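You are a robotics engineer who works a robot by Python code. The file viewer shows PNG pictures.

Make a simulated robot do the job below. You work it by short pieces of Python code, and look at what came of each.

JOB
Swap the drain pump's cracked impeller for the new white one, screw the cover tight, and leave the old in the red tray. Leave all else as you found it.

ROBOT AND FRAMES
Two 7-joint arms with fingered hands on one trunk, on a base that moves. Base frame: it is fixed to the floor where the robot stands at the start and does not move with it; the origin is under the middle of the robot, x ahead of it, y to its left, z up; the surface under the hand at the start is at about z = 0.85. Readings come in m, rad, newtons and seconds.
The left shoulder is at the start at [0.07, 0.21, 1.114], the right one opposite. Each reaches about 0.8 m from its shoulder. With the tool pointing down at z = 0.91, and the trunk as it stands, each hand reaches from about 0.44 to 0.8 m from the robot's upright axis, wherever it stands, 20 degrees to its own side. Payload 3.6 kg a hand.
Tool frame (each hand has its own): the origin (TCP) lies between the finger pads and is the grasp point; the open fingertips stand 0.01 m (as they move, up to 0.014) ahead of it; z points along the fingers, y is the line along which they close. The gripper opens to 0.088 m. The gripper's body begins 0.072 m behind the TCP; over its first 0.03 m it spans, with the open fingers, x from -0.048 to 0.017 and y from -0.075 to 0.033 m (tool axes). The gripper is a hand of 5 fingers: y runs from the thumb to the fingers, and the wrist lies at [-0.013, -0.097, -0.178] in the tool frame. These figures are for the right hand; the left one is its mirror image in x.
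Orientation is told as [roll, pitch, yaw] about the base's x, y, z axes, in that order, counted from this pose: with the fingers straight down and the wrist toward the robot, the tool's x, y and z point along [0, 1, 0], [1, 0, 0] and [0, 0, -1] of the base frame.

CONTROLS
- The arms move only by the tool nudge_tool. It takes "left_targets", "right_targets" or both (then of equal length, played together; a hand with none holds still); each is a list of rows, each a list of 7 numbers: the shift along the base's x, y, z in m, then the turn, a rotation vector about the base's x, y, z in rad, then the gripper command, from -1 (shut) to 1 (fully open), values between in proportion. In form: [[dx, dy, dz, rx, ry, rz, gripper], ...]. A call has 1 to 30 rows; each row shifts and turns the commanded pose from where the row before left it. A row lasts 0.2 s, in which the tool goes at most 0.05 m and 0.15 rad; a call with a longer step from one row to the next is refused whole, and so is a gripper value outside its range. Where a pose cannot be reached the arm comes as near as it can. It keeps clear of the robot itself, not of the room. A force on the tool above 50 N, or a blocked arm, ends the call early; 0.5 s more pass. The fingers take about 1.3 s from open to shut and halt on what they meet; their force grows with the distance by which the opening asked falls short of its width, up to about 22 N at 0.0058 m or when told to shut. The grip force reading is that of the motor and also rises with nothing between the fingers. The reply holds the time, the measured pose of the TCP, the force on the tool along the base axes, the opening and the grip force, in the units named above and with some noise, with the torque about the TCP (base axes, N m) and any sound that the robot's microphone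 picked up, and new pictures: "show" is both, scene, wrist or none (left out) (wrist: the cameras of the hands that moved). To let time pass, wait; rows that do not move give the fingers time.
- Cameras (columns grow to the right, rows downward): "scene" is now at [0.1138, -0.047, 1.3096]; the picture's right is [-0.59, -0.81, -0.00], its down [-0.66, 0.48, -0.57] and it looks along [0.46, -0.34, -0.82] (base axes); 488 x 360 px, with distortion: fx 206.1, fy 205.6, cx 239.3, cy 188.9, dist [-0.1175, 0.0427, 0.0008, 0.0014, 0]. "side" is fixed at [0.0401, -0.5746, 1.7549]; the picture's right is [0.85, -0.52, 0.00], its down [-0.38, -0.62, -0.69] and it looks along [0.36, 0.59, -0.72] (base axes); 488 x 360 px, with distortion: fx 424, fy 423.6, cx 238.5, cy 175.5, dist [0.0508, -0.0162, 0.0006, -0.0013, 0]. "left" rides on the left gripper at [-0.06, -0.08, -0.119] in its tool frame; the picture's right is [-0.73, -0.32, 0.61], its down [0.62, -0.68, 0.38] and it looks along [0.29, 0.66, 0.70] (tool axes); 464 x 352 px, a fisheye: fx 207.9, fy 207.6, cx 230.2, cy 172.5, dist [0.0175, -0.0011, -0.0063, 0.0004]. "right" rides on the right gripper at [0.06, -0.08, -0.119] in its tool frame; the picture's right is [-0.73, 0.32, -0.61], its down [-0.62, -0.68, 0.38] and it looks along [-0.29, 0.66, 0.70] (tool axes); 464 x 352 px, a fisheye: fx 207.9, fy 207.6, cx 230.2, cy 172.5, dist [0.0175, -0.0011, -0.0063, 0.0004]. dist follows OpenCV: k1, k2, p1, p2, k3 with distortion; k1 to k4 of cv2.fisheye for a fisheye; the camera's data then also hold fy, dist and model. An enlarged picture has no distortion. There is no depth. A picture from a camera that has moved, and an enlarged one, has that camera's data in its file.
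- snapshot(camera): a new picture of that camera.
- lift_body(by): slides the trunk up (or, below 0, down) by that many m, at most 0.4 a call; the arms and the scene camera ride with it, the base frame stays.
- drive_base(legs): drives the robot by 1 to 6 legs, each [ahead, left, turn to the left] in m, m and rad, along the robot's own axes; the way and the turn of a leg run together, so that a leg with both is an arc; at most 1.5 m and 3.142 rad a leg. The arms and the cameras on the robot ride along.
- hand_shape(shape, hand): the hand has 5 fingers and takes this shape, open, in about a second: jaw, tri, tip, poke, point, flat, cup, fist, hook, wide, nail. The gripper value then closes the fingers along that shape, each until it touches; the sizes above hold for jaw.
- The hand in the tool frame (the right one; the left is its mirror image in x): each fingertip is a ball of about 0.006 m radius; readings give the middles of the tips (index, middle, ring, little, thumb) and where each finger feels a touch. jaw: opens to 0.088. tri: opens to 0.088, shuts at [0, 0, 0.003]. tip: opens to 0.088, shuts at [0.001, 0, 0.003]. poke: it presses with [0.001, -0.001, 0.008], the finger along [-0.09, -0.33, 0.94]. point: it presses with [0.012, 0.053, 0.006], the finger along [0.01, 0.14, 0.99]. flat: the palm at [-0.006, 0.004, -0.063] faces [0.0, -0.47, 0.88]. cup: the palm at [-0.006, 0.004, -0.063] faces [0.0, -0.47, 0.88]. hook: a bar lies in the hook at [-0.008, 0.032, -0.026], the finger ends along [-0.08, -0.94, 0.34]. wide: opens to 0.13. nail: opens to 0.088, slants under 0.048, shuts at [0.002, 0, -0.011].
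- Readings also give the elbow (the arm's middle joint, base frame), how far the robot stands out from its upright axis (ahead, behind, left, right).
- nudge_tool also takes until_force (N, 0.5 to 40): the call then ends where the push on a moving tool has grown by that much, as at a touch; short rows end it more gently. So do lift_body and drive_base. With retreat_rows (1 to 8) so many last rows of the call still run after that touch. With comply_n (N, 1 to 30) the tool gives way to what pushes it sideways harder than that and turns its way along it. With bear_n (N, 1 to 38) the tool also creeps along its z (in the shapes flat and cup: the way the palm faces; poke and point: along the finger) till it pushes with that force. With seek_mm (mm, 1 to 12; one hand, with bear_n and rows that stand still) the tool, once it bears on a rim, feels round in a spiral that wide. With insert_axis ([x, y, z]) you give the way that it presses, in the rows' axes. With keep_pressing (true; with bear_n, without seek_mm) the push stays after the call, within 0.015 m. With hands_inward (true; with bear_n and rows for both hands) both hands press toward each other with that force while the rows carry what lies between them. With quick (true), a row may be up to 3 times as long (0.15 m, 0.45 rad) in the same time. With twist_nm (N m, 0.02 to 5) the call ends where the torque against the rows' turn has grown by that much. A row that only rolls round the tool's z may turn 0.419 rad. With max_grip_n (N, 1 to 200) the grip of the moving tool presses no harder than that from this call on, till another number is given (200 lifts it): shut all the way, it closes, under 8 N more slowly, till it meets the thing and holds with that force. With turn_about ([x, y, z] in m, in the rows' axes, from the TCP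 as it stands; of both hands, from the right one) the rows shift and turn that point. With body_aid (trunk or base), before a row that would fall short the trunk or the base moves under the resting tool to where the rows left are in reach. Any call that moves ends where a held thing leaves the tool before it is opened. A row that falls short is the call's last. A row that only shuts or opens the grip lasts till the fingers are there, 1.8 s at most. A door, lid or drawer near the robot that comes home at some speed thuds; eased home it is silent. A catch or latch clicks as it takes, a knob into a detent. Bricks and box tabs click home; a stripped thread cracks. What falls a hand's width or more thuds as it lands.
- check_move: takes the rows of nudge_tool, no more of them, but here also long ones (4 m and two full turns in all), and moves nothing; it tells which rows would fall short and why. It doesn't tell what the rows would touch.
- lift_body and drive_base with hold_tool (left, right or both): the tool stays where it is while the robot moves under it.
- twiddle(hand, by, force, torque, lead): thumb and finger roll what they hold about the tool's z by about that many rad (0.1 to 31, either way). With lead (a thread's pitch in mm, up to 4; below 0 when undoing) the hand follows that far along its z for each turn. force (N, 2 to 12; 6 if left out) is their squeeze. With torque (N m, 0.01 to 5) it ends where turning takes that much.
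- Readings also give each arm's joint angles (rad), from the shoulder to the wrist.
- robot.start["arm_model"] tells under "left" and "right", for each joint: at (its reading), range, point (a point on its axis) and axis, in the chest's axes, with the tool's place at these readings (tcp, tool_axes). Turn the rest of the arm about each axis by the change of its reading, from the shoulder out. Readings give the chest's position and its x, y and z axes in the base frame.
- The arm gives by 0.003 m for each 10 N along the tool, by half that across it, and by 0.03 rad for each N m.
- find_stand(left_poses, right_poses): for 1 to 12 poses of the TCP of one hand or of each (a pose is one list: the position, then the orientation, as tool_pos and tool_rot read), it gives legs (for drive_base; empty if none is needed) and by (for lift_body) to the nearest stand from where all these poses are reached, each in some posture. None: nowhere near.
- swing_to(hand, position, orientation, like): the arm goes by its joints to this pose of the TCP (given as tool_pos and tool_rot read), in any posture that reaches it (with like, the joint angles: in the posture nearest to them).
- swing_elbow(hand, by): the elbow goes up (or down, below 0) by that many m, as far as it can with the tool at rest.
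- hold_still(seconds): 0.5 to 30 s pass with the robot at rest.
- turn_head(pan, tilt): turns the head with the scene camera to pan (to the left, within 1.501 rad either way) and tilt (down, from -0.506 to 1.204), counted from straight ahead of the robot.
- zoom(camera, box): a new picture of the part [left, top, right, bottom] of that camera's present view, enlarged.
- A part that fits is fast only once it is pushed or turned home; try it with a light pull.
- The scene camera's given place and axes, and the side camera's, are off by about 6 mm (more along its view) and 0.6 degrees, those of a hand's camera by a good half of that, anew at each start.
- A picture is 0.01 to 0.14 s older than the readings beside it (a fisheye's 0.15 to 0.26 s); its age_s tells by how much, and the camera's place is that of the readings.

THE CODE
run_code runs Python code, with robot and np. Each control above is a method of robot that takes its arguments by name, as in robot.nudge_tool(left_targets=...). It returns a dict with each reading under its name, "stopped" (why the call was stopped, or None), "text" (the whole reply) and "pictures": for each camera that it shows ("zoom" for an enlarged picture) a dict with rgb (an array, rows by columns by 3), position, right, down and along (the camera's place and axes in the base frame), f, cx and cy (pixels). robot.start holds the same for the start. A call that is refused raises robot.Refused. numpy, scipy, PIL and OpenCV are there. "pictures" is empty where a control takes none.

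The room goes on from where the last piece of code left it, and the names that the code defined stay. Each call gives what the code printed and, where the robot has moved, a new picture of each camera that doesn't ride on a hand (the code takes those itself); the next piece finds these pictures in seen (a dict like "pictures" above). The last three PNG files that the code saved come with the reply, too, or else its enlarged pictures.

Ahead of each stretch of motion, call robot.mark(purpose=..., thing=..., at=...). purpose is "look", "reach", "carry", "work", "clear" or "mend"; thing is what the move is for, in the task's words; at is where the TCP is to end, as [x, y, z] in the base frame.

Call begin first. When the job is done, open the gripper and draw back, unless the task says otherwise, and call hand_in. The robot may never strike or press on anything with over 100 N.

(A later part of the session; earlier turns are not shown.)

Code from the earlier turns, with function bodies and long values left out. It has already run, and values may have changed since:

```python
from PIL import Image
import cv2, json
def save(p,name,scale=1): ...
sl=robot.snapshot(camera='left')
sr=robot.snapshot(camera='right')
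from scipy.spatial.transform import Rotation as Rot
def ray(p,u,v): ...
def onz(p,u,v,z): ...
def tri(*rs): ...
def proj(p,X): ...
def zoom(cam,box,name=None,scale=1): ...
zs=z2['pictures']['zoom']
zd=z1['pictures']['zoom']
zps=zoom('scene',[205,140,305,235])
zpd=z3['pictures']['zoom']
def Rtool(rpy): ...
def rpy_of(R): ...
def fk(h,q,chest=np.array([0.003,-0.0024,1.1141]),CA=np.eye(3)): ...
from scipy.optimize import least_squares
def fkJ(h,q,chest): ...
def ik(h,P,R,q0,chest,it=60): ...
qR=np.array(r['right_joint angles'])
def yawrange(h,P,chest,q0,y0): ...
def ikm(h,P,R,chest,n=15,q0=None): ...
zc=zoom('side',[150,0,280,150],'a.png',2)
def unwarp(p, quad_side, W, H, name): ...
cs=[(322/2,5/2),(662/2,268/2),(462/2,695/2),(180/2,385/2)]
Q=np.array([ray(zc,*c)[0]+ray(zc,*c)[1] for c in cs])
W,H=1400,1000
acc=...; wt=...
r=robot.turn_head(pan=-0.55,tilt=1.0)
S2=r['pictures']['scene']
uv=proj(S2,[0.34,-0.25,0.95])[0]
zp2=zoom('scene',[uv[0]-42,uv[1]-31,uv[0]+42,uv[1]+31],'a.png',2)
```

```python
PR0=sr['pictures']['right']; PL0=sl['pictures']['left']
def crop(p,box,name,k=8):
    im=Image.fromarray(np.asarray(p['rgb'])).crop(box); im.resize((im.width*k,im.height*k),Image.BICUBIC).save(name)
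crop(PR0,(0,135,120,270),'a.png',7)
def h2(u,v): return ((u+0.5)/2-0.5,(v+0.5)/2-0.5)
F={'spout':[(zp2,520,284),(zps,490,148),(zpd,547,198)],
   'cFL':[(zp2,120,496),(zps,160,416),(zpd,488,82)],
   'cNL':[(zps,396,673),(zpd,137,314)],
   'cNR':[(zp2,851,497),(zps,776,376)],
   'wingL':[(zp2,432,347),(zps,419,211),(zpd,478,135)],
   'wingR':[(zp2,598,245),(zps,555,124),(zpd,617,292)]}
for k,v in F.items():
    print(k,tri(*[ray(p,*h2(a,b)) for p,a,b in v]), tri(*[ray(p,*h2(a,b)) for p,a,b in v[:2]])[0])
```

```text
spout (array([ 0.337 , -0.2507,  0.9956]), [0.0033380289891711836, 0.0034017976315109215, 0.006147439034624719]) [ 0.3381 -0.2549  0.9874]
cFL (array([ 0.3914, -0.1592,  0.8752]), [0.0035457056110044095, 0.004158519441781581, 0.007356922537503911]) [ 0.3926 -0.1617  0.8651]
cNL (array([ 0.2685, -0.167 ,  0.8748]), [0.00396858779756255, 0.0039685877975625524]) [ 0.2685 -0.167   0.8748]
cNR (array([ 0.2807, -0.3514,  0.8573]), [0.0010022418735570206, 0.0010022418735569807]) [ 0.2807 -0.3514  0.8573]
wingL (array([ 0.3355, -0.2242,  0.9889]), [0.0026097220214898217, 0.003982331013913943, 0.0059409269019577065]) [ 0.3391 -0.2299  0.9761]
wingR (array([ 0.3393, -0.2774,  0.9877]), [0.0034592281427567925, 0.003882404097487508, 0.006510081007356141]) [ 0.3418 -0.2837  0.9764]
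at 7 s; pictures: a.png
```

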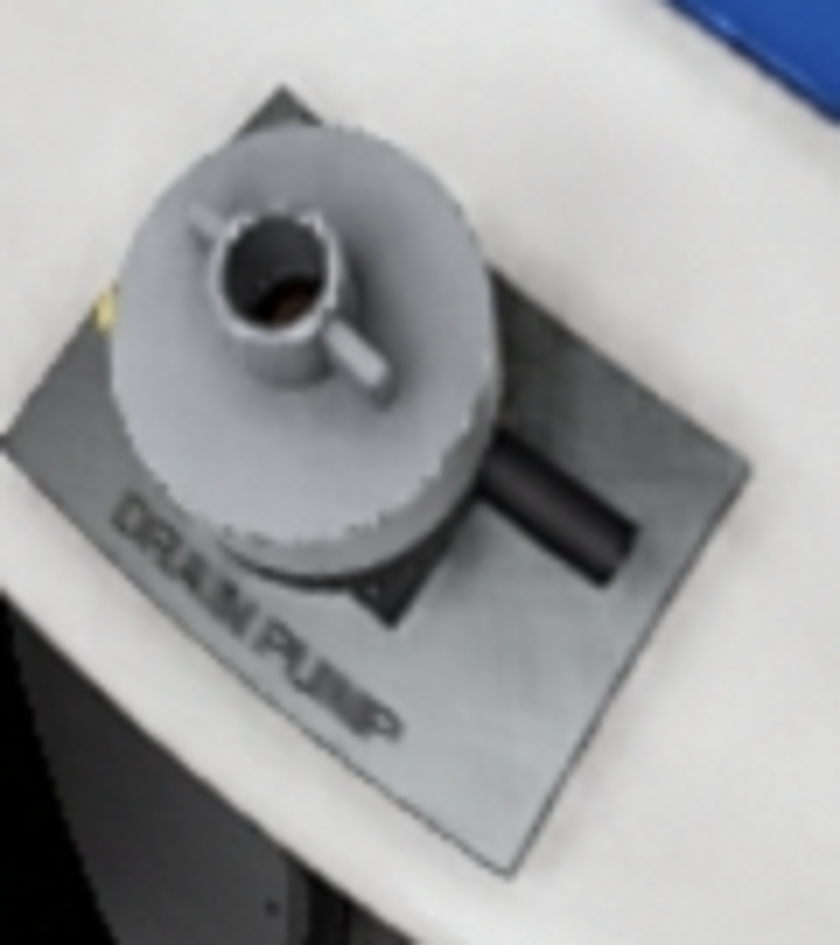

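```python
OBS=[]  # (camera, picture, feature, u, v, sigma in rad)
def addobs(cam,p,name,u,v,s=None): OBS.append((cam,p,name,u,v,s or max(0.7/p['f'],0.0008)))
for k,v in F.items():
    for p,a,b in v: addobs('side' if p is zpd else 'scene',p,k,*h2(a,b))
def c7(u,v): return ((u+.5)/7-.5,135+(v+.5)/7-.5)
addobs('right',PR0,'spout',*c7(277,272)); addobs('right',PR0,'cFL',*c7(283,86)); addobs('right',PR0,'cNR',*c7(510,878)); addobs('right',PR0,'cNL',*c7(-2,440)); addobs('right',PR0,'cFR',*c7(752,467))
addobs('scene',zp2,'cFR',*h2(578,205))
addobs('scene',zs,'newtop',203,104); addobs('side',zd,'newtop',258,141)
CAMS=['scene','side','right','left']; CE={c:np.zeros(6) for c in CAMS}
def corr(cam,p,e=None):
    e=CE[cam] if e is None else e
    A=np.array([p['right'],p['down'],p['along']],float).T
    u,s,vt=np.linalg.svd(A); A=u@vt
    A2=A@Rot.from_rotvec(e[3:]).as_matrix()
    q=dict(p); q['position']=np.array(p['position'])+A@e[:3]; q['right'],q['down'],q['along']=A2.T
    return q
FIX={}
def bundle(verbose=True):
    names=sorted({o[2] for o in OBS if o[2] not in FIX})
    names=[n for n in names if sum(o[2]==n for o in OBS)>=2]
    obs=[o for o in OBS if o[2] in names or o[2] in FIX]
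    X0=np.array([tri(*[ray(o[1],o[3],o[4]) for o in obs if o[2]==n])[0] for n in names])
    pics=[]
    for o in obs:
        key=(o[0],tuple(np.round(o[1]['position'],3)))
        if key not in pics: pics.append(key)
    pre=[]
    for o in obs:
        A=np.array([o[1]['right'],o[1]['down'],o[1]['along']],float).T; u,s,vt=np.linalg.svd(A); A=u@vt
        oo,d=ray(o[1],o[3],o[4]); pre.append((A,oo,A.T@d,pics.index((o[0],tuple(np.round(o[1]['position'],3))))))
    sig={'scene':[.004,.004,.007,.007,.007,.007],'side':[.004,.004,.007,.007,.007,.007],'right':[.002,.002,.004,.004,.004,.004],'left':[.002,.002,.004,.004,.004,.004]}
    nP=len(pics)
    def res(x):
        E=x[:24].reshape(4,6); PE=x[24:24+6*nP].reshape(nP,6); X=x[24+6*nP:].reshape(-1,3); out=[]
        for o,(A,oo,dc,k) in zip(obs,pre):
            e=E[CAMS.index(o[0])]+PE[k]; P=FIX[o[2]] if o[2] in FIX else X[names.index(o[2])]
            c=A.T@(P-oo)-e[:3]; c=c-np.cross(e[3:],c); c/=np.linalg.norm(c)
            out.append((c-dc)/o[5])
        for i,c in enumerate(CAMS): out.append(E[i]/np.array(sig[c]))
        for k in range(nP): out.append(PE[k]/(np.array([.0006]*3+[.001]*3) if pics[k][0]!='side' else 1e-5))
        return np.concatenate(out)
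    s=least_squares(res,np.r_[np.zeros(24+6*nP),X0.ravel()],x_scale=1e-3)
    for i,c in enumerate(CAMS): CE[c]=s.x[6*i:6*i+6]
    sd=np.sqrt(np.diag(np.linalg.inv(s.jac.T@s.jac)))[24+6*nP:].reshape(-1,3)
    X=dict(zip(names,s.x[24+6*nP:].reshape(-1,3)))
    if verbose:
        for n,d in zip(names,sd): print(n,X[n],'sd',d)
        for c in CAMS: print(c,CE[c])
        rr=np.linalg.norm(s.fun[:3*len(obs)].reshape(-1,3),axis=1)
        print('worst',[(obs[i][0],obs[i][2],round(rr[i],1)) for i in np.argsort(-rr)[:6]],'cost',s.cost)
    return X
X=bundle()
cur=r
P=np.array([0.34,-0.253,0.96])
for y0 in (-0.6,-0.3,0.0,0.3):
    d=P-np.array(cur['right_tool_pos'])
    rows=[[d[0],d[1],d[2]+0.08,0,0,y0,1],[0,0,-0.08,0,0,0,1]]+[[0,0,0,0,0,0.25,1]]*22
    print(y0,robot.check_move(right_targets=rows)['text'][:700])
```

```text
cFL [ 0.4032 -0.1492  0.8672] sd [0.0032 0.0028 0.0049]
cFR [ 0.4146 -0.3252  0.8693] sd [0.0035 0.0027 0.0066]
cNL [ 0.2763 -0.1587  0.8679] sd [0.0028 0.0027 0.0049]
cNR [ 0.2885 -0.3352  0.8675] sd [0.0029 0.0027 0.0054]
newtop [ 0.695  -0.2652  0.8998] sd [0.0055 0.0032 0.0057]
spout [ 0.3463 -0.2431  0.9918] sd [0.0028 0.0024 0.0041]
wingL [ 0.3451 -0.2164  0.9842] sd [0.0028 0.0025 0.0041]
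wingR [ 0.3487 -0.2702  0.9836] sd [0.0028 0.0025 0.0041]
scene [-0.0076 -0.0003 -0.0049  0.0045 -0.0129 -0.    ]
side [ 0.0005 -0.001   0.0044  0.0014 -0.0002  0.0038]
right [ 0.0008  0.0022 -0.0004 -0.0015  0.0005 -0.003 ]
left [-0. -0. -0.  0.  0.  0.]
worst [('scene', 'wingL', np.float64(1.2)), ('scene', 'wingL', np.float64(0.9)), ('scene', 'spout', np.float64(0.6)), ('right', 'cNL', np.float64(0.6)), ('side', 'cFL', np.float64(0.6)), ('scene', 'spout', np.float64(0.5))] cost 8.446779949923771
-0.6 right hand would fall short: row 1, 2, 3, 4, 5, 6, 7, 8, 24 (row 1: joint 4 at its end (1 is at the shoulder); short by 0.188 m and 0.332 rad; the last pose is in reach with the trunk moved by -0.15 m; with body_aid the robot looks for a place from which the rows are in reach)
right fingertips at the last pose, as now bent (base frame): [[0.353, -0.3, 0.959], [0.339, -0.303, 0.958], [0.325, -0.306, 0.961], [0.312, -0.306, 0.977], [0.329, -0.203, 0.96]]
-0.3 right hand would fall short: row 1, 2, 3, 4, 5, 6, 23, 24 (row 1: joint 4 at its end (1 is at the shoulder); short by 0.18 m and 0.157 rad; the last pose is in reach with the trunk moved by -0.05 m; with body_aid the robot looks for a place from which the rows are in reach)
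right fingertips at the last pose, as now bent (base frame): [[0.366, -0.293, 0.959], [0.354, -0.301, 0.958], [0.342, -0.307, 0.961], [0.329, -0.312, 0.977], [0.315, -0.208, 0.96]]
0.0 right hand would fall short: row 1, 2, 3, 4, 22, 23, 24 (row 1: joint 4 at its end (1 is at the shoulder); short by 0.166 m and 0.0 rad; the last pose is in reach with the trunk moved by 0.05 m; with body_aid the robot looks for a place from which the rows are in reach)
right fingertips at the last pose, as now bent (base frame): [[0.377, -0.283, 0.959], [0.368, -0.294, 0.958], [0.358, -0.304, 0.961], [0.347, -0.312, 0.977], [0.303, -0.217, 0.96]]
0.3 right hand would fall short: row 1, 2, 3, 20, 21, 22, 23, 24 (row 1: joint 4 at its end (1 is at the shoulder); short by 0.144 m and 0.122 rad; the last pose is in reach with the trunk moved by 0.05 m; with body_aid the robot looks for a place from which the rows are in reach)
right fingertips at the last pose, as now bent (base frame): [[0.384, -0.271, 0.959], [0.379, -0.284, 0.958], [0.372, -0.296, 0.961], [0.364, -0.307, 0.977], [0.294, -0.229, 0.96]]
at 7 s; pictures: scene, side
```

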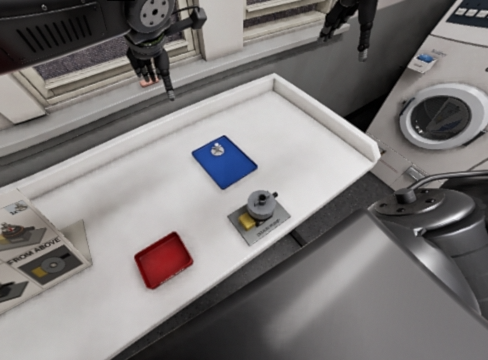

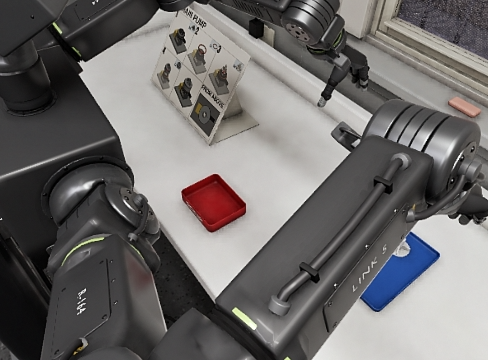

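```python
ch=np.array(r['chest position'])
for q4 in (2.513,2.4,2.2,2.0,1.0,0.5,0.04):
    q=qR.copy(); q[3]=q4; pts=fkJ('right',q,ch)[2]; print(q4,np.linalg.norm(pts[5]-pts[1]))
C=np.array([0.346,-0.243,0.955])
def chk(h,rows):
    t=robot.check_move(**{h+'_targets':rows})['text']; return t.split('\n')[0][:400]
def poses2rows(p0,R0_,poses,g):
    rows=[];p=np.array(p0,float);R=R0_
    for i,(P,Rn) in enumerate(poses):
        gi=g[i] if hasattr(g,'__len__') else g
        rows.append([*map(float,np.array(P)-p),*map(float,Rot.from_matrix(Rn@R.T).as_rotvec()),float(gi)]); p=np.array(P,float);R=Rn
    return rows
p0=np.array(cur['right_tool_pos']); Rr0=Rtool(cur['right_tool_rot'])
for y0 in (0.6,0.8,1.0,1.2,1.4):
    poses=[([0.43,-0.36,1.2],Rtool([0,0,y0*0.7])),([0.39,-0.28,1.08],Rtool([0,0,y0])),(C+[0,0,0.06],Rtool([0,0,y0])),(C,Rtool([0,0,y0]))]+[(C,Rtool([0,0,y])) for y in np.arange(y0+0.2,5.3,0.2)]
    print(y0,chk('right',poses2rows(p0,Rr0,poses,1)))
```

```text
2.513 0.2407518449625637
2.4 0.2714014960901289
2.2 0.32349721755810046
2.0 0.3723867077137336
1.0 0.5528203990379438
0.5 0.5938821331938153
0.04 0.5990909039665602
0.6 right hand would fall short: row 26, 27 (row 26: joint 3, 6, 7 at its end (1 is at the shoulder); short by 0.001 m and 0.209 rad; the last pose is in reach with the trunk moved by -0.3 m; with body_aid the robot looks for a place from which the rows are in reach)
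0.8 right hand would fall short: row 25, 26 (row 25: joint 3, 6, 7 at its end (1 is at the shoulder); short by 0.001 m and 0.209 rad; the last pose is in reach with the trunk moved by -0.3 m; with body_aid the robot looks for a place from which the rows are in reach)
1.0 right hand would fall short: row 24, 25 (row 24: joint 3, 6, 7 at its end (1 is at the shoulder); short by 0.001 m and 0.209 rad; the last pose is in reach with the trunk moved by -0.3 m; with body_aid the robot looks for a place from which the rows are in reach)
1.2 right hand would fall short: row 23, 24 (row 23: joint 3, 6, 7 at its end (1 is at the shoulder); short by 0.001 m and 0.209 rad; the last pose is in reach with the trunk moved by -0.3 m; with body_aid the robot looks for a place from which the rows are in reach)
1.4 right hand would fall short: row 22, 23 (row 22: joint 3, 6, 7 at its end (1 is at the shoulder); short by 0.001 m and 0.209 rad; the last pose is in reach with the trunk moved by -0.3 m; with body_aid the robot looks for a place from which the rows are in reach)
at 7 s; pictures: scene, side
```

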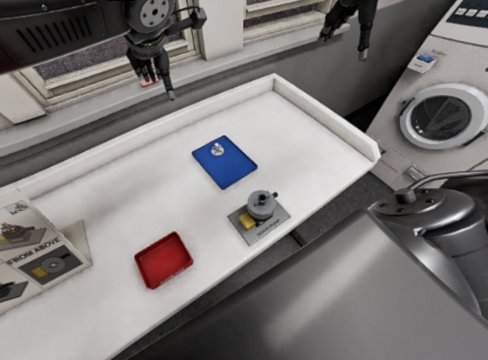

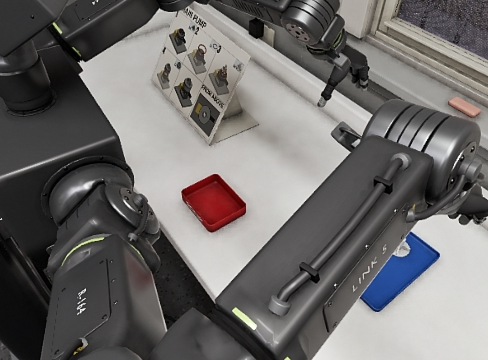

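```python
from scipy.interpolate import CubicSpline, PchipInterpolator
ST={'r':r}
def note(res):
    ST['r']=res; return res
def pose(h='right'):
    s=ST['r']; return np.array(s[h+'_tool_pos'],float),Rtool(s[h+'_tool_rot'])
YAW={'right':0.0}
def yaw_now(h='right'):
    y=ST['r'][h+'_tool_rot'][2]; y+=2*np.pi*np.round((YAW[h]-y)/(2*np.pi)); YAW[h]=y; return y
def path(wps,g,vmax=0.04,wmax=0.13,h='right',g0=None,ease=True):
    """wps: list of [x,y,z,yaw] (optionally + roll,pitch); smooth rows from the measured pose"""
    p,R=pose(h); rp=ST['r'][h+'_tool_rot']
    W=[np.r_[p,yaw_now(h),0,0]]+[np.r_[w,np.zeros(6-len(w))] for w in wps]; W=np.array(W,float)
    seg=np.maximum(np.linalg.norm(np.diff(W[:,:3],axis=0),axis=1)/vmax,np.linalg.norm(np.diff(W[:,3:],axis=0),axis=1)/wmax)+1e-6
    s=np.r_[0,np.cumsum(seg)]; f=PchipInterpolator(s,W) if len(W)>2 else (lambda t: W[0]+(W[1]-W[0])*(np.array(t)[:,None]/s[-1]))
    ss=np.linspace(0,s[-1],400); Q=f(ss)
    L=np.r_[0,np.cumsum(np.maximum(np.linalg.norm(np.diff(Q[:,:3],axis=0),axis=1)/vmax,np.linalg.norm(np.diff(Q[:,3:],axis=0),axis=1)/wmax)+1e-9)]
    n=max(1,int(np.ceil(L[-1]+(1.5 if ease else 0))))
    v=np.ones(n)
    if ease and n>=3: v[0]=v[-1]=0.45
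    if ease and n>=6: v[1]=v[-2]=0.85
    t=np.cumsum(v)/v.sum()*L[-1]; Q=f(np.interp(t,L,ss))
    poses=[(q[:3],Rot.from_rotvec([q[4],q[5],0]).as_matrix()@Rtool([0,0,q[3]])) for q in Q]
    gs=g if g0 is None else list(np.linspace(g0,g,n+1)[1:])
    return poses2rows(p,R,poses,gs),W[-1][3]
def brief(res,h='right'):
    print('t',res['time'],'stopped',res['stopped'],'| pos',res[h+'_tool_pos'],'rot',res[h+'_tool_rot'],'F',res[h+'_force'],'T',res[h+'_torque'],'w',res[h+'_width'],'gf',res[h+'_gripper_force'])
    known=('time','left_','right_','trunk travel','robot x','stands out','chest','head pan')
    for l in res['text'].split('\n'):
        if not l.startswith(known) or 'touch' in l or 'mean' in l: print('   ',l)
def go(wps,g,h='right',show=None,vmax=0.04,wmax=0.13,g0=None,ease=True,check=True,**kw):
    rows,y=path(wps,g,vmax,wmax,h,g0,ease)
    if check:
        for i in range(0,1):
            t=chk(h,rows[:30])
            if not t.startswith('every'): print('CHECK',t); return None
    for i in range(0,len(rows),30):
        k=dict(kw)
        if show and i+30>=len(rows): k['show']=show
        res=note(robot.nudge_tool(**{h+'_targets':rows[i:i+30]},**k))
        YAW[h]+=sum(x[5] for x in rows[i:i+30])
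        if res['stopped']: break
    brief(res,h); return res
robot.mark(purpose='reach',thing='drain pump cover',at=[0.346,-0.243,0.957])
note(robot.hand_shape(shape='wide',hand='right')); print(ST['r']['right_fingertips'],ST['r']['right_width'])
res=go([[0.42,-0.35,1.2,0.5],[0.365,-0.262,1.08,0.75],[0.346,-0.243,1.025,0.8]],1,show='wrist')
print(res['right_joint angles'],res['right_elbow'])
PR1=res['pictures']['right']; save(PR1,'a.png',2)
```

```text
[[0.0046, 0.07, -0.012], [-0.0096, 0.07, -0.0101], [-0.0231, 0.0678, -0.0111], [-0.0382, 0.063, -0.0287], [-0.0026, -0.07, -0.0125]] 0.1292
t 10.6 stopped None | pos [0.3465, -0.2443, 1.0245] rot [0.001, -0.004, 0.8] F [0.2, 0.8, -0.6] T [0.01, -0.01, -0.01] w 0.1299 gf 0.0
    right joints allow a turn about the tool's z of: [0.175, -3.665]
[0.267, 1.593, -0.747, 2.423, 1.101, -0.599, 0.169] [0.0951, -0.5142, 1.3057]
at 11 s; pictures: scene, side, a.png
```

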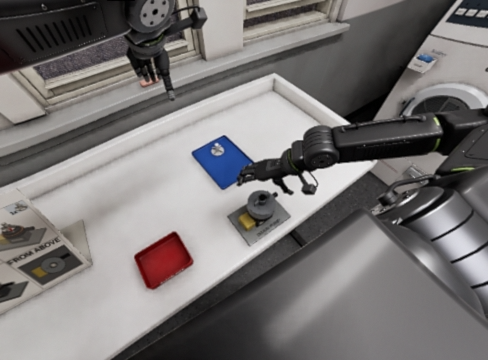

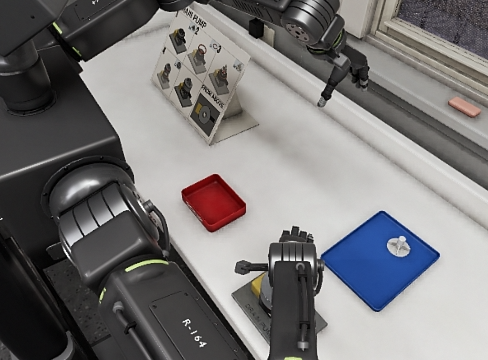

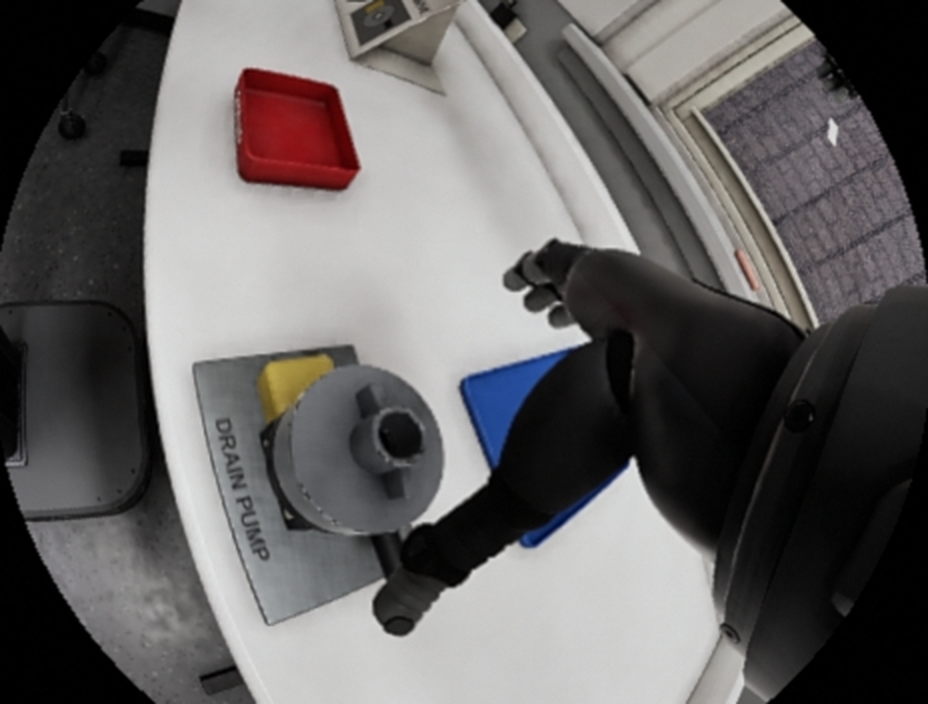

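```python
zr1=zoom('right',[85,160,245,320],'a.png',2)
print({k:v for k,v in zr1.items() if k!='rgb'}, zr1['rgb'].shape)
zr1b=zoom('right',[105,20,195,105],'b.png',2)
zr1c=zoom('right',[240,105,310,175],'c.png',2)
```

```text
{'position': array([ 0.2481, -0.2593,  1.1425]), 'right': array([ 0.7442, -0.2761,  0.6083]), 'down': array([-0.0264, -0.922 , -0.3862]), 'along': array([ 0.6674,  0.2713, -0.6934]), 'f': 403.9, 'cx': 428.4, 'cy': 28.7, 'age_s': 0.243} (464, 464, 3)
at 11 s; pictures: a.png, b.png, c.png
```

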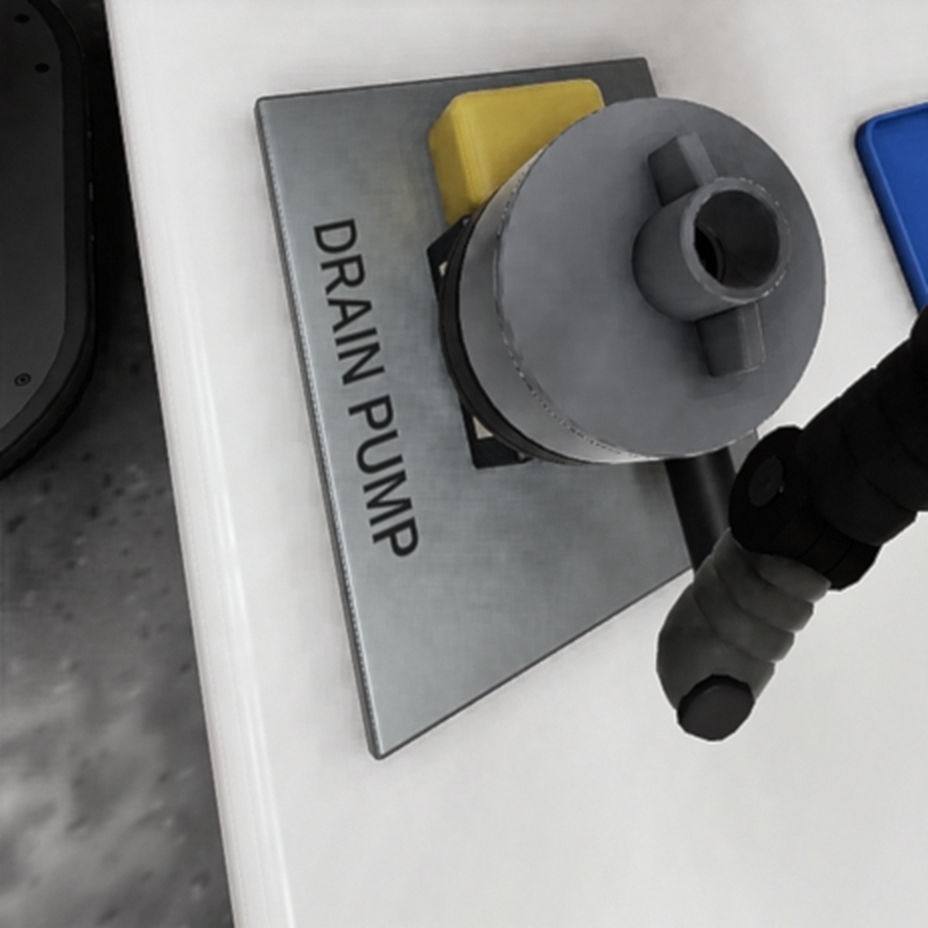

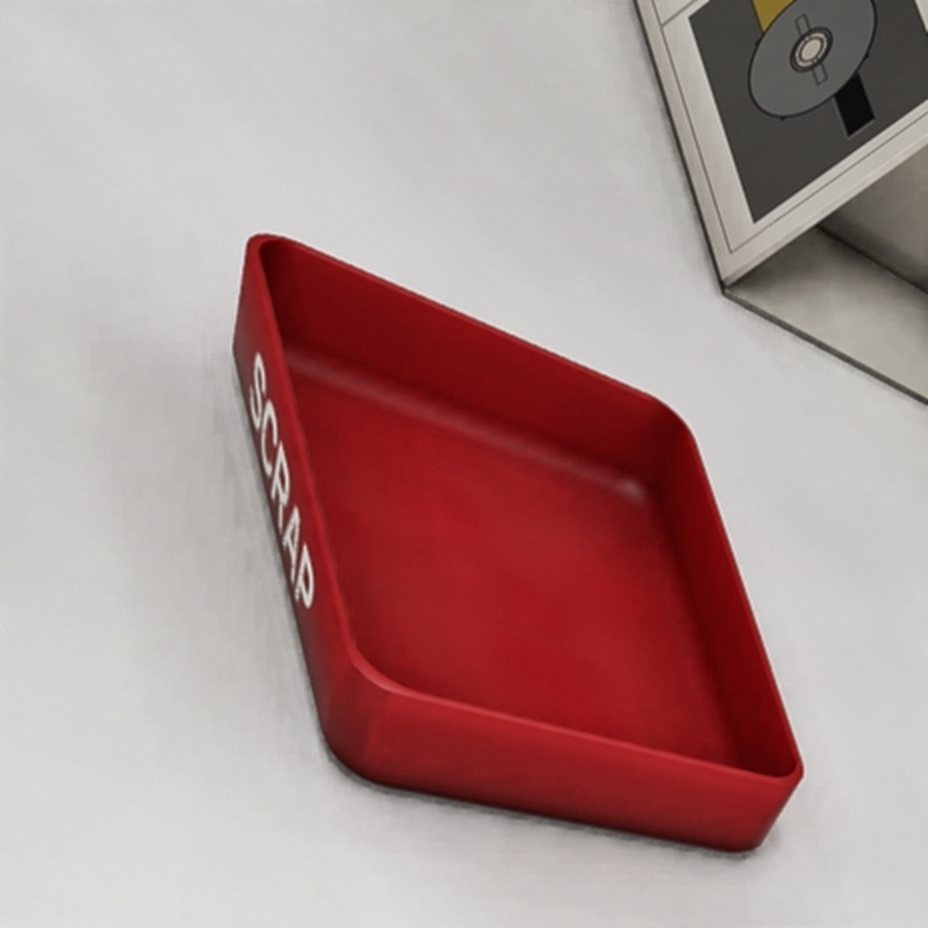

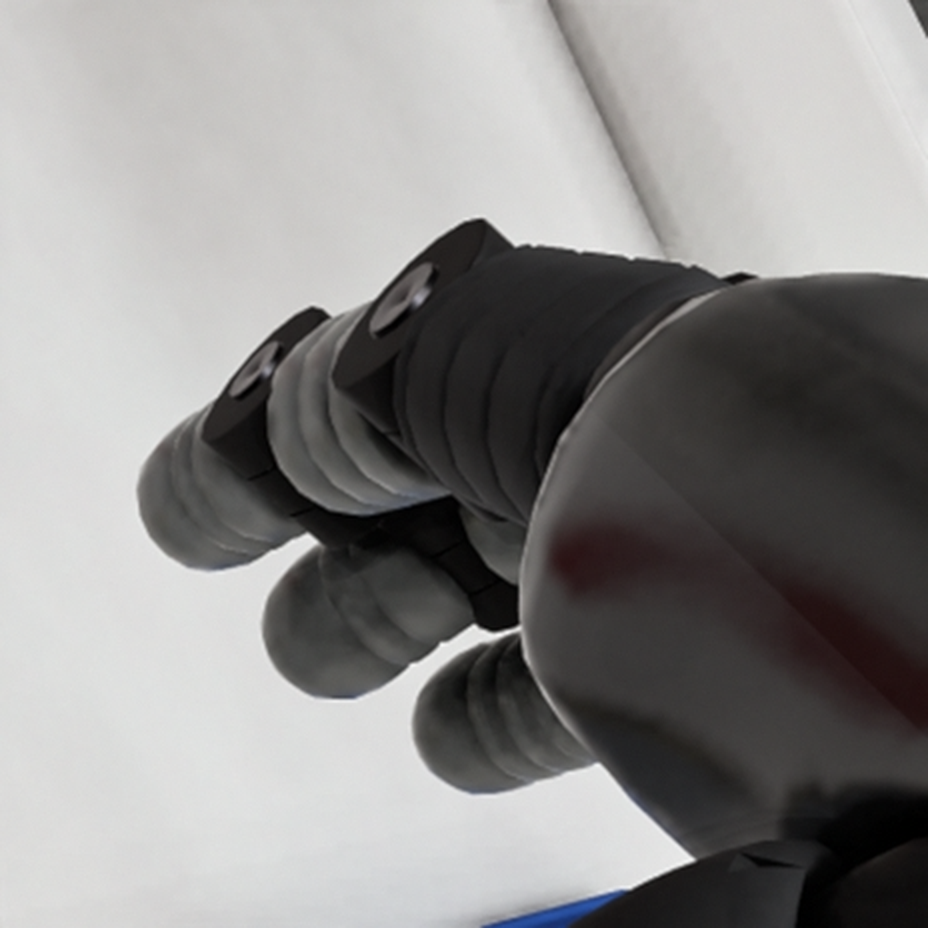

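```python
from PIL import ImageDraw
for n,u,v in (('spout',736,240),('cNL',260,100),('cFL',644,59),('cNR',380,754)): addobs('right',zr1,n,*h2(u,v))
X=bundle()
def tips(res,h='right'):
    return np.array(res[h+'_tool_pos'])+(Rtool(res[h+'_tool_rot'])@np.array(res[h+'_fingertips']).T).T
def circ(c,rad,n=72,R=np.eye(3)):
    a=np.linspace(0,2*np.pi,n,endpoint=False); return np.array(c)+(R@np.stack([rad*np.cos(a),rad*np.sin(a),0*a])).T
def overlay(cam,p,sets,name,k=2):
    im=Image.fromarray(np.asarray(p['rgb'])); im=im.resize((im.width*k,im.height*k),Image.LANCZOS); d=ImageDraw.Draw(im)
    cols=['lime','cyan','magenta','yellow','red','orange']
    for i,s in enumerate(sets):
        for u,v in proj(corr(cam,p),s):
            u=(u+.5)*k-.5;v=(v+.5)*k-.5; d.ellipse([u-1.5,v-1.5,u+1.5,v+1.5],fill=cols[i%6])
    im.save(name); return im
def fitcircle(views,c0,r0):
    def f(x):
        out=[]
        for cam,p,pts in views:
            q=corr(cam,p)
            for u,v in pts: out.append(np.linalg.norm(onz(q,u,v,x[2])[:2]-x[:2])-x[3])
        return np.array(out)
    s=least_squares(f,np.r_[c0,r0]); return s.x,np.abs(s.fun).max()
V=[('right',zr1,[h2(*a) for a in [(497,280),(520,185),(590,115),(660,98),(760,135),(826,270),(790,390),(670,457),(590,436),(520,365)]]),
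   ('side',zpd,[h2(*a) for a in [(371,240),(420,138),(540,101),(660,150),(710,270),(660,375),(540,412),(430,372)]]),
   ('scene',zp2,[h2(*a) for a in [(350,330),(400,232),(510,196),(620,238),(675,345),(630,445),(510,480),(400,435)]])]
cc,e=fitcircle(V,[0.346,-0.243,0.97],0.042); print('cover top',cc,e)
T=tips(res)
overlay('right',zr1,[circ(cc[:3],cc[3]),circ(cc[:3]-[0,0,0.03],cc[3]),circ(X['spout'],0.013),T],'a.png')
overlay('right',zr1c,[T],'b.png')
overlay('scene',zps,[circ(cc[:3],cc[3]),circ(cc[:3]-[0,0,0.03],cc[3]),circ(X['spout'],0.013)],'c.png')
```

```text
cFL [ 0.4066 -0.148   0.8603] sd [0.0021 0.0019 0.0036]
cFR [ 0.4198 -0.3258  0.8597] sd [0.0026 0.0019 0.0048]
cNL [ 0.2787 -0.1579  0.8615] sd [0.0016 0.0018 0.0036]
cNR [ 0.2921 -0.3351  0.8606] sd [0.0017 0.0015 0.004 ]
newtop [ 0.7016 -0.2639  0.892 ] sd [0.0044 0.0024 0.0045]
spout [ 0.3493 -0.2422  0.986 ] sd [0.0018 0.0015 0.003 ]
wingL [ 0.348  -0.2155  0.9784] sd [0.0018 0.0016 0.003 ]
wingR [ 0.3519 -0.2695  0.9776] sd [0.0018 0.0015 0.0031]
scene [-0.0085  0.0017 -0.0005  0.0048 -0.0158 -0.0029]
side [ 0.0009 -0.001   0.0048  0.0001  0.0006  0.002 ]
right [ 0.0016  0.0013  0.0006 -0.0014  0.0036 -0.0027]
left [-0.  0. -0. -0. -0. -0.]
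worst [('scene', 'wingL', np.float64(1.3)), ('right', 'cNL', np.float64(1.1)), ('scene', 'wingL', np.float64(0.9)), ('right', 'cNR', np.float64(0.8)), ('right', 'cNR', np.float64(0.7)), ('right', 'spout', np.float64(0.7))] cost 11.775918005620573
cover top [ 0.3497 -0.2422  0.9589  0.0434] 0.0014849847200174224
at 11 s; pictures: a.png, b.png, c.png
```

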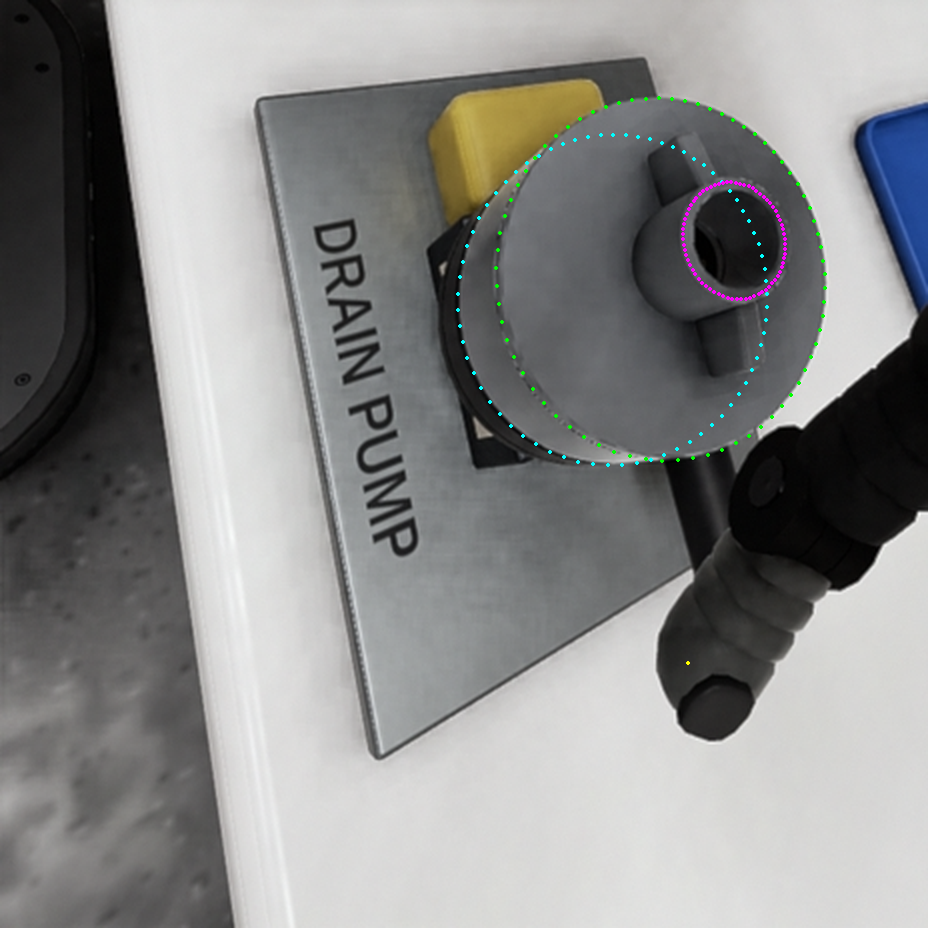

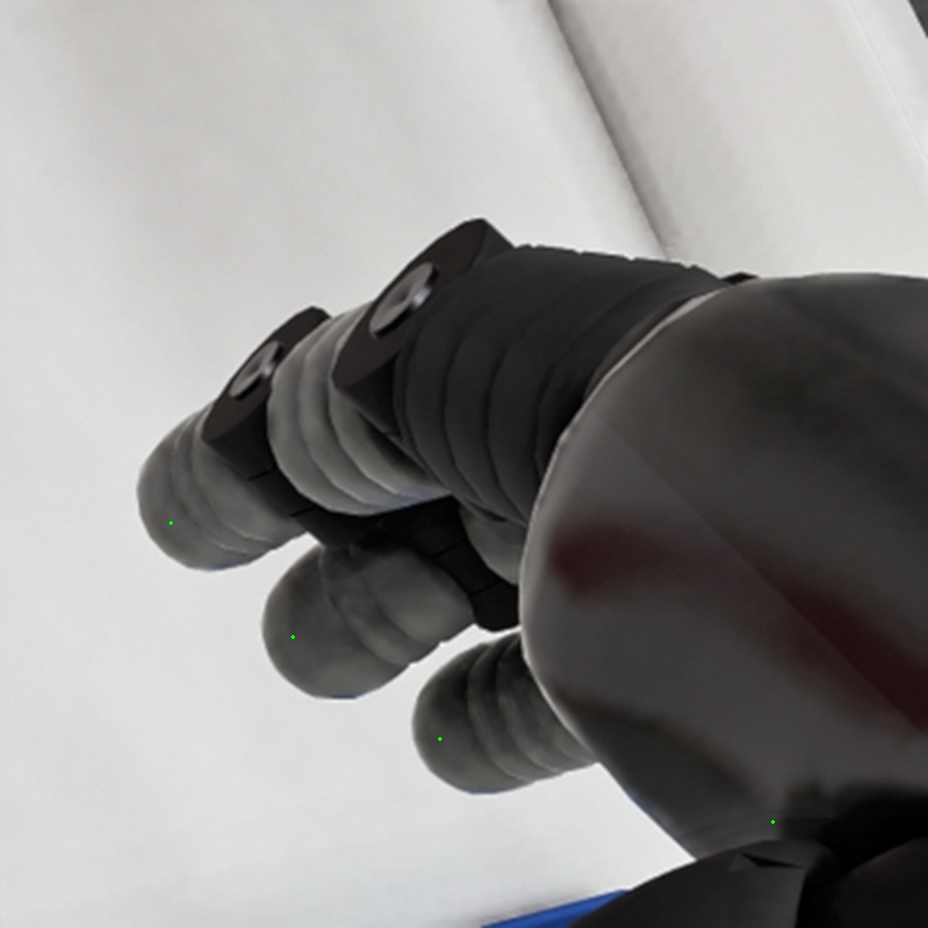

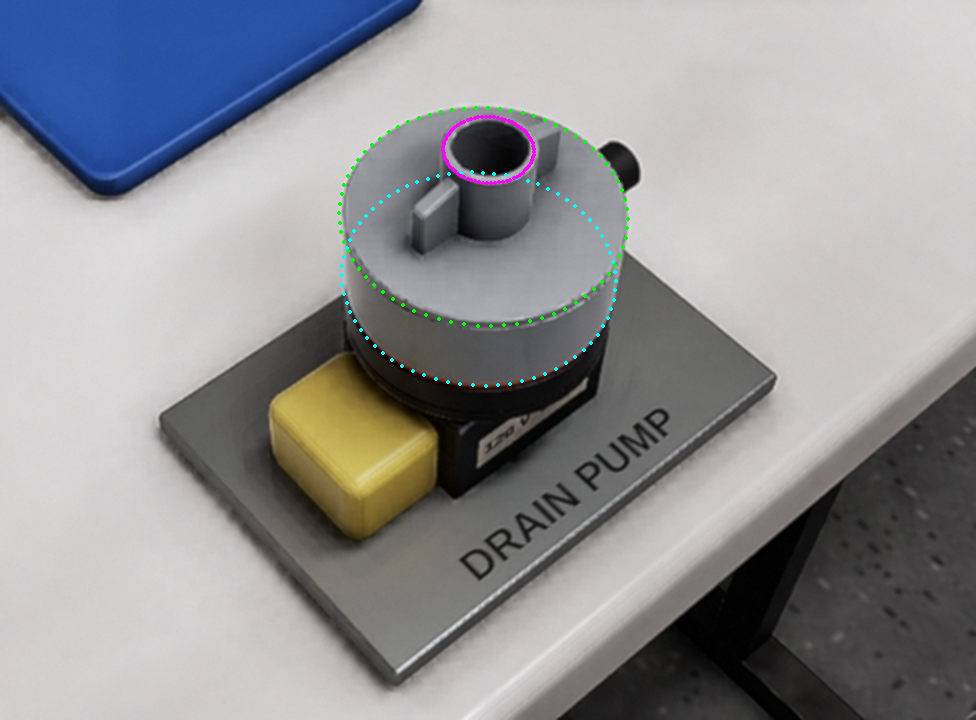

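```python
C=np.array([0.3495,-0.2422])
robot.mark(purpose='reach',thing='drain pump cover',at=[0.3495,-0.2422,0.945])
res=go([[C[0],C[1],0.99,0.7],[C[0],C[1],0.945,0.6]],0.75,g0=1,vmax=0.02)
print(res['right_fingertips'])
if not res['stopped'] and np.linalg.norm(res['right_force'])<3:
    res=note(robot.nudge_tool(right_targets=[[0,0,0,0,0,0,-1]],show='wrist')); brief(res); print(res['right_fingertips'])
    PR2=res['pictures']['right']; save(PR2,'a.png',2)
```

```text
t 12.4 stopped None | pos [0.3497, -0.2402, 0.9447] rot [-0.004, -0.002, 0.597] F [-2.0, -0.8, 1.4] T [-0.05, 0.02, 0.0] w 0.1147 gf 0.1
    right_touch: [-, -, -, -, [-0.0014, -0.0452, -0.0162]]
    right joints allow a turn about the tool's z of: [0.873, -4.189]
[[0.005, 0.058, -0.0038], [-0.0095, 0.0628, -0.0045], [-0.0228, 0.0641, -0.0077], [-0.0372, 0.0601, -0.0266], [-0.0003, -0.0567, -0.0035]]
t 14.8 stopped None | pos [0.349, -0.2396, 0.9448] rot [-0.003, 0.0, 0.596] F [0.5, 1.2, 1.7] T [-0.02, -0.06, 0.0] w 0.0942 gf 9.4
    left_mean force: [-0.03, 0.18, 0.26]
    right_mean force: [0.34, 0.16, 0.79]
    right_touch: [[0.0055, 0.0388, -0.0147], [-0.0081, 0.0395, 0.0025], -, -, [-0.001, -0.0447, -0.0143]]
    right joints allow a turn about the tool's z of: [0.873, -4.189]
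[[0.0049, 0.0473, 0.0034], [-0.0093, 0.043, 0.0035], [-0.0231, 0.0429, 0.0003], [-0.0368, 0.0415, -0.0131], [0.0, -0.0536, -0.0025]]
at 15 s; pictures: scene, side, a.png
```

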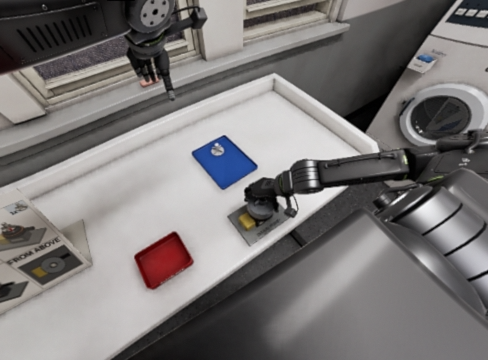

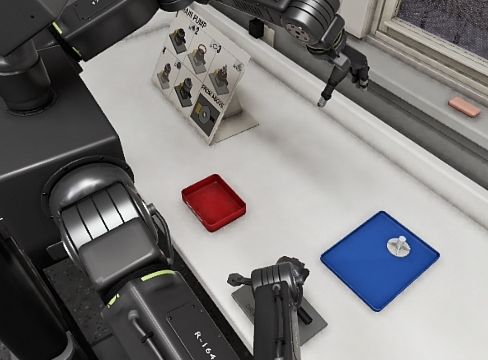

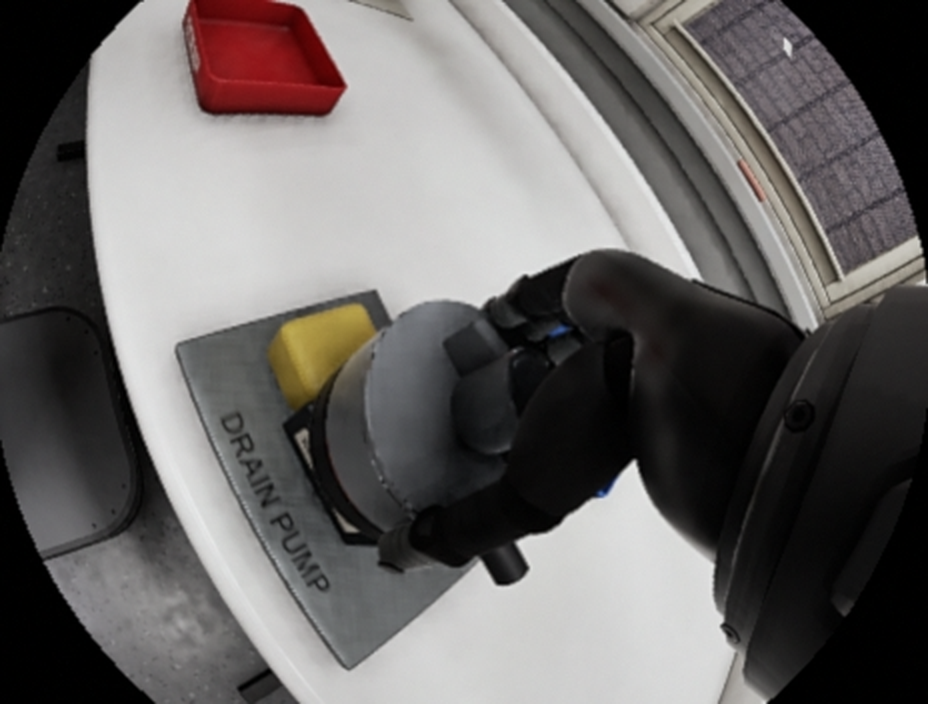

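```python
C=np.array([0.3482,-0.2416])
robot.mark(purpose='work',thing='unscrew the drain pump cover',at=list(pose()[0]))
p,_=pose()
off=[float(C[0]-p[0]),float(C[1]-p[1]),0.0]
res=note(robot.nudge_tool(right_targets=[[0,0,0,0,0,0.04,-1]]*6,turn_about=off,twist_nm=2.0,show='wrist')); brief(res); print(res['right_fingertips']); yaw_now()
PR3=res['pictures']['right']
def plate(): return np.array([X[k] for k in ('cFL','cFR','cNR','cNL')])
def wings(a,z=0): return np.array([[0.3495+s*t*np.cos(a),-0.2422+s*t*np.sin(a),0.978+z] for s in (-1,1) for t in np.linspace(0.014,0.027,5)])
A0=np.arctan2(*(X['wingL']-X['wingR'])[[1,0]]); print(A0)
overlay('right',PR3,[plate(),wings(A0),wings(A0+0.24)],'a.png',3)
```

```text
t 16.6 stopped None | pos [0.3486, -0.2409, 0.9476] rot [-0.002, -0.001, 0.834] F [1.8, -0.3, 4.9] T [-0.06, 0.15, -0.04] w 0.075 gf 22.3
    right_touch: [[0.0057, 0.0395, -0.0137], [-0.0081, 0.0382, 0.0035], -, -, [0.0014, -0.045, -0.0129]]
    right joints allow a turn about the tool's z of: [1.047, -3.84]
[[0.005, 0.0454, 0.0031], [-0.0101, 0.0423, 0.0043], [-0.023, 0.0404, 0.0003], [-0.0359, 0.0408, -0.0123], [0.0008, -0.0505, 0.0016]]
1.6429098059159781
at 17 s; pictures: scene, side, a.png
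```

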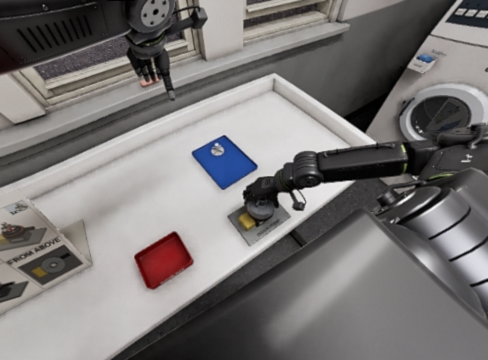

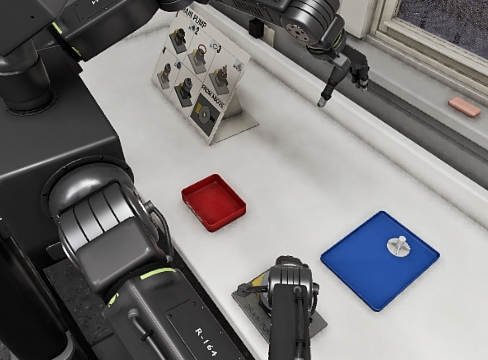

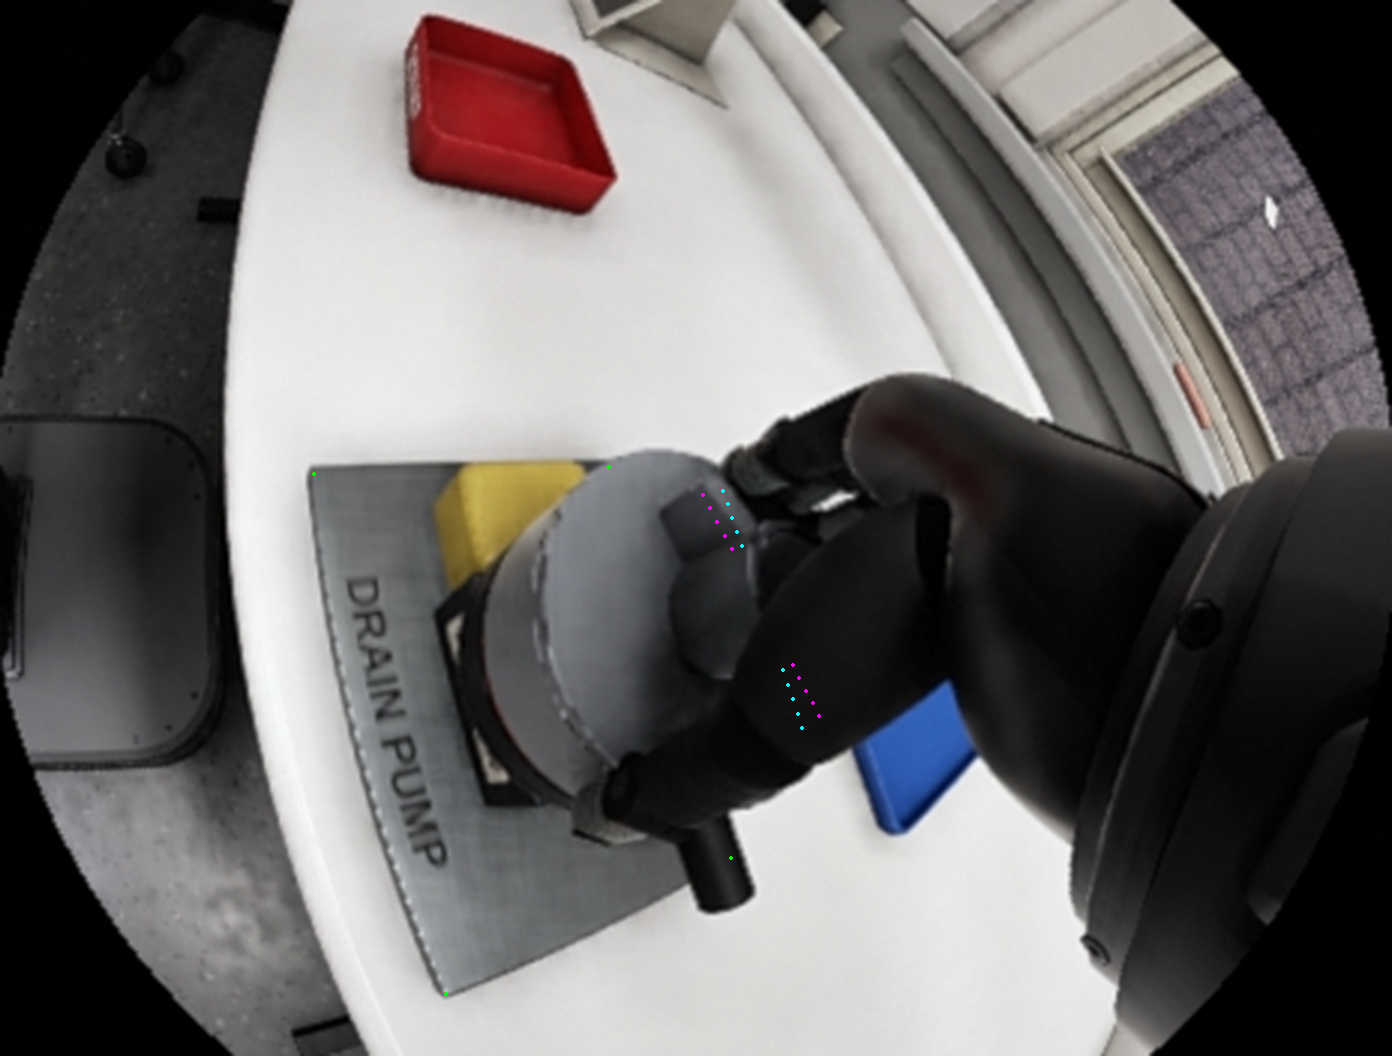

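```python
def turn(by,pitch=0.003,step=0.14,g=-1,shift=(0,0,0),**kw):
    n=int(np.ceil(abs(by)/step)); p,_=pose()
    off=[float(C[0]-p[0]),float(C[1]-p[1]),0.0]
    rows=[[shift[0]/n,shift[1]/n,shift[2]/n+pitch*by/n/(2*np.pi),0,0,by/n,g]]*n
    y0=yaw_now()
    res=note(robot.nudge_tool(right_targets=rows,turn_about=off,**kw))
    if not res['stopped']: YAW['right']+=by
    else: YAW['right']+=by/2
    yaw_now(); brief(res); print('   yaw',YAW['right'],'tips',res['right_fingertips'])
    return res
res=turn(1.8,pitch=0.004,twist_nm=1.5,show='wrist')
PR4=res['pictures']['right']
overlay('right',PR4,[plate(),wings(A0+YAW['right']-0.6)],'a.png',3)
print(res['right_joint angles'],res['right_elbow'])
```

```text
t 19.7 stopped None | pos [0.3456, -0.2412, 0.9488] rot [-0.009, -0.006, 2.634] F [-2.3, 1.9, 6.4] T [0.02, 0.0, -0.03] w 0.0758 gf 22.7
    right_touch: [[0.0068, 0.0406, -0.0125], [-0.0079, 0.0403, 0.003], -, -, [0.0007, -0.0443, -0.0132]]
    right joints allow a turn about the tool's z of: [1.571, -2.094]
   yaw 2.634 tips [[0.0049, 0.0463, 0.0029], [-0.0088, 0.0432, 0.0039], [-0.023, 0.0404, 0.0003], [-0.0359, 0.0408, -0.0123], [-0.0001, -0.049, 0.001]]
[1.15, 1.04, -1.632, 1.815, 1.887, -1.415, -1.967] [0.2337, -0.4609, 1.2371]
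at 20 s; pictures: scene, side, a.png
```

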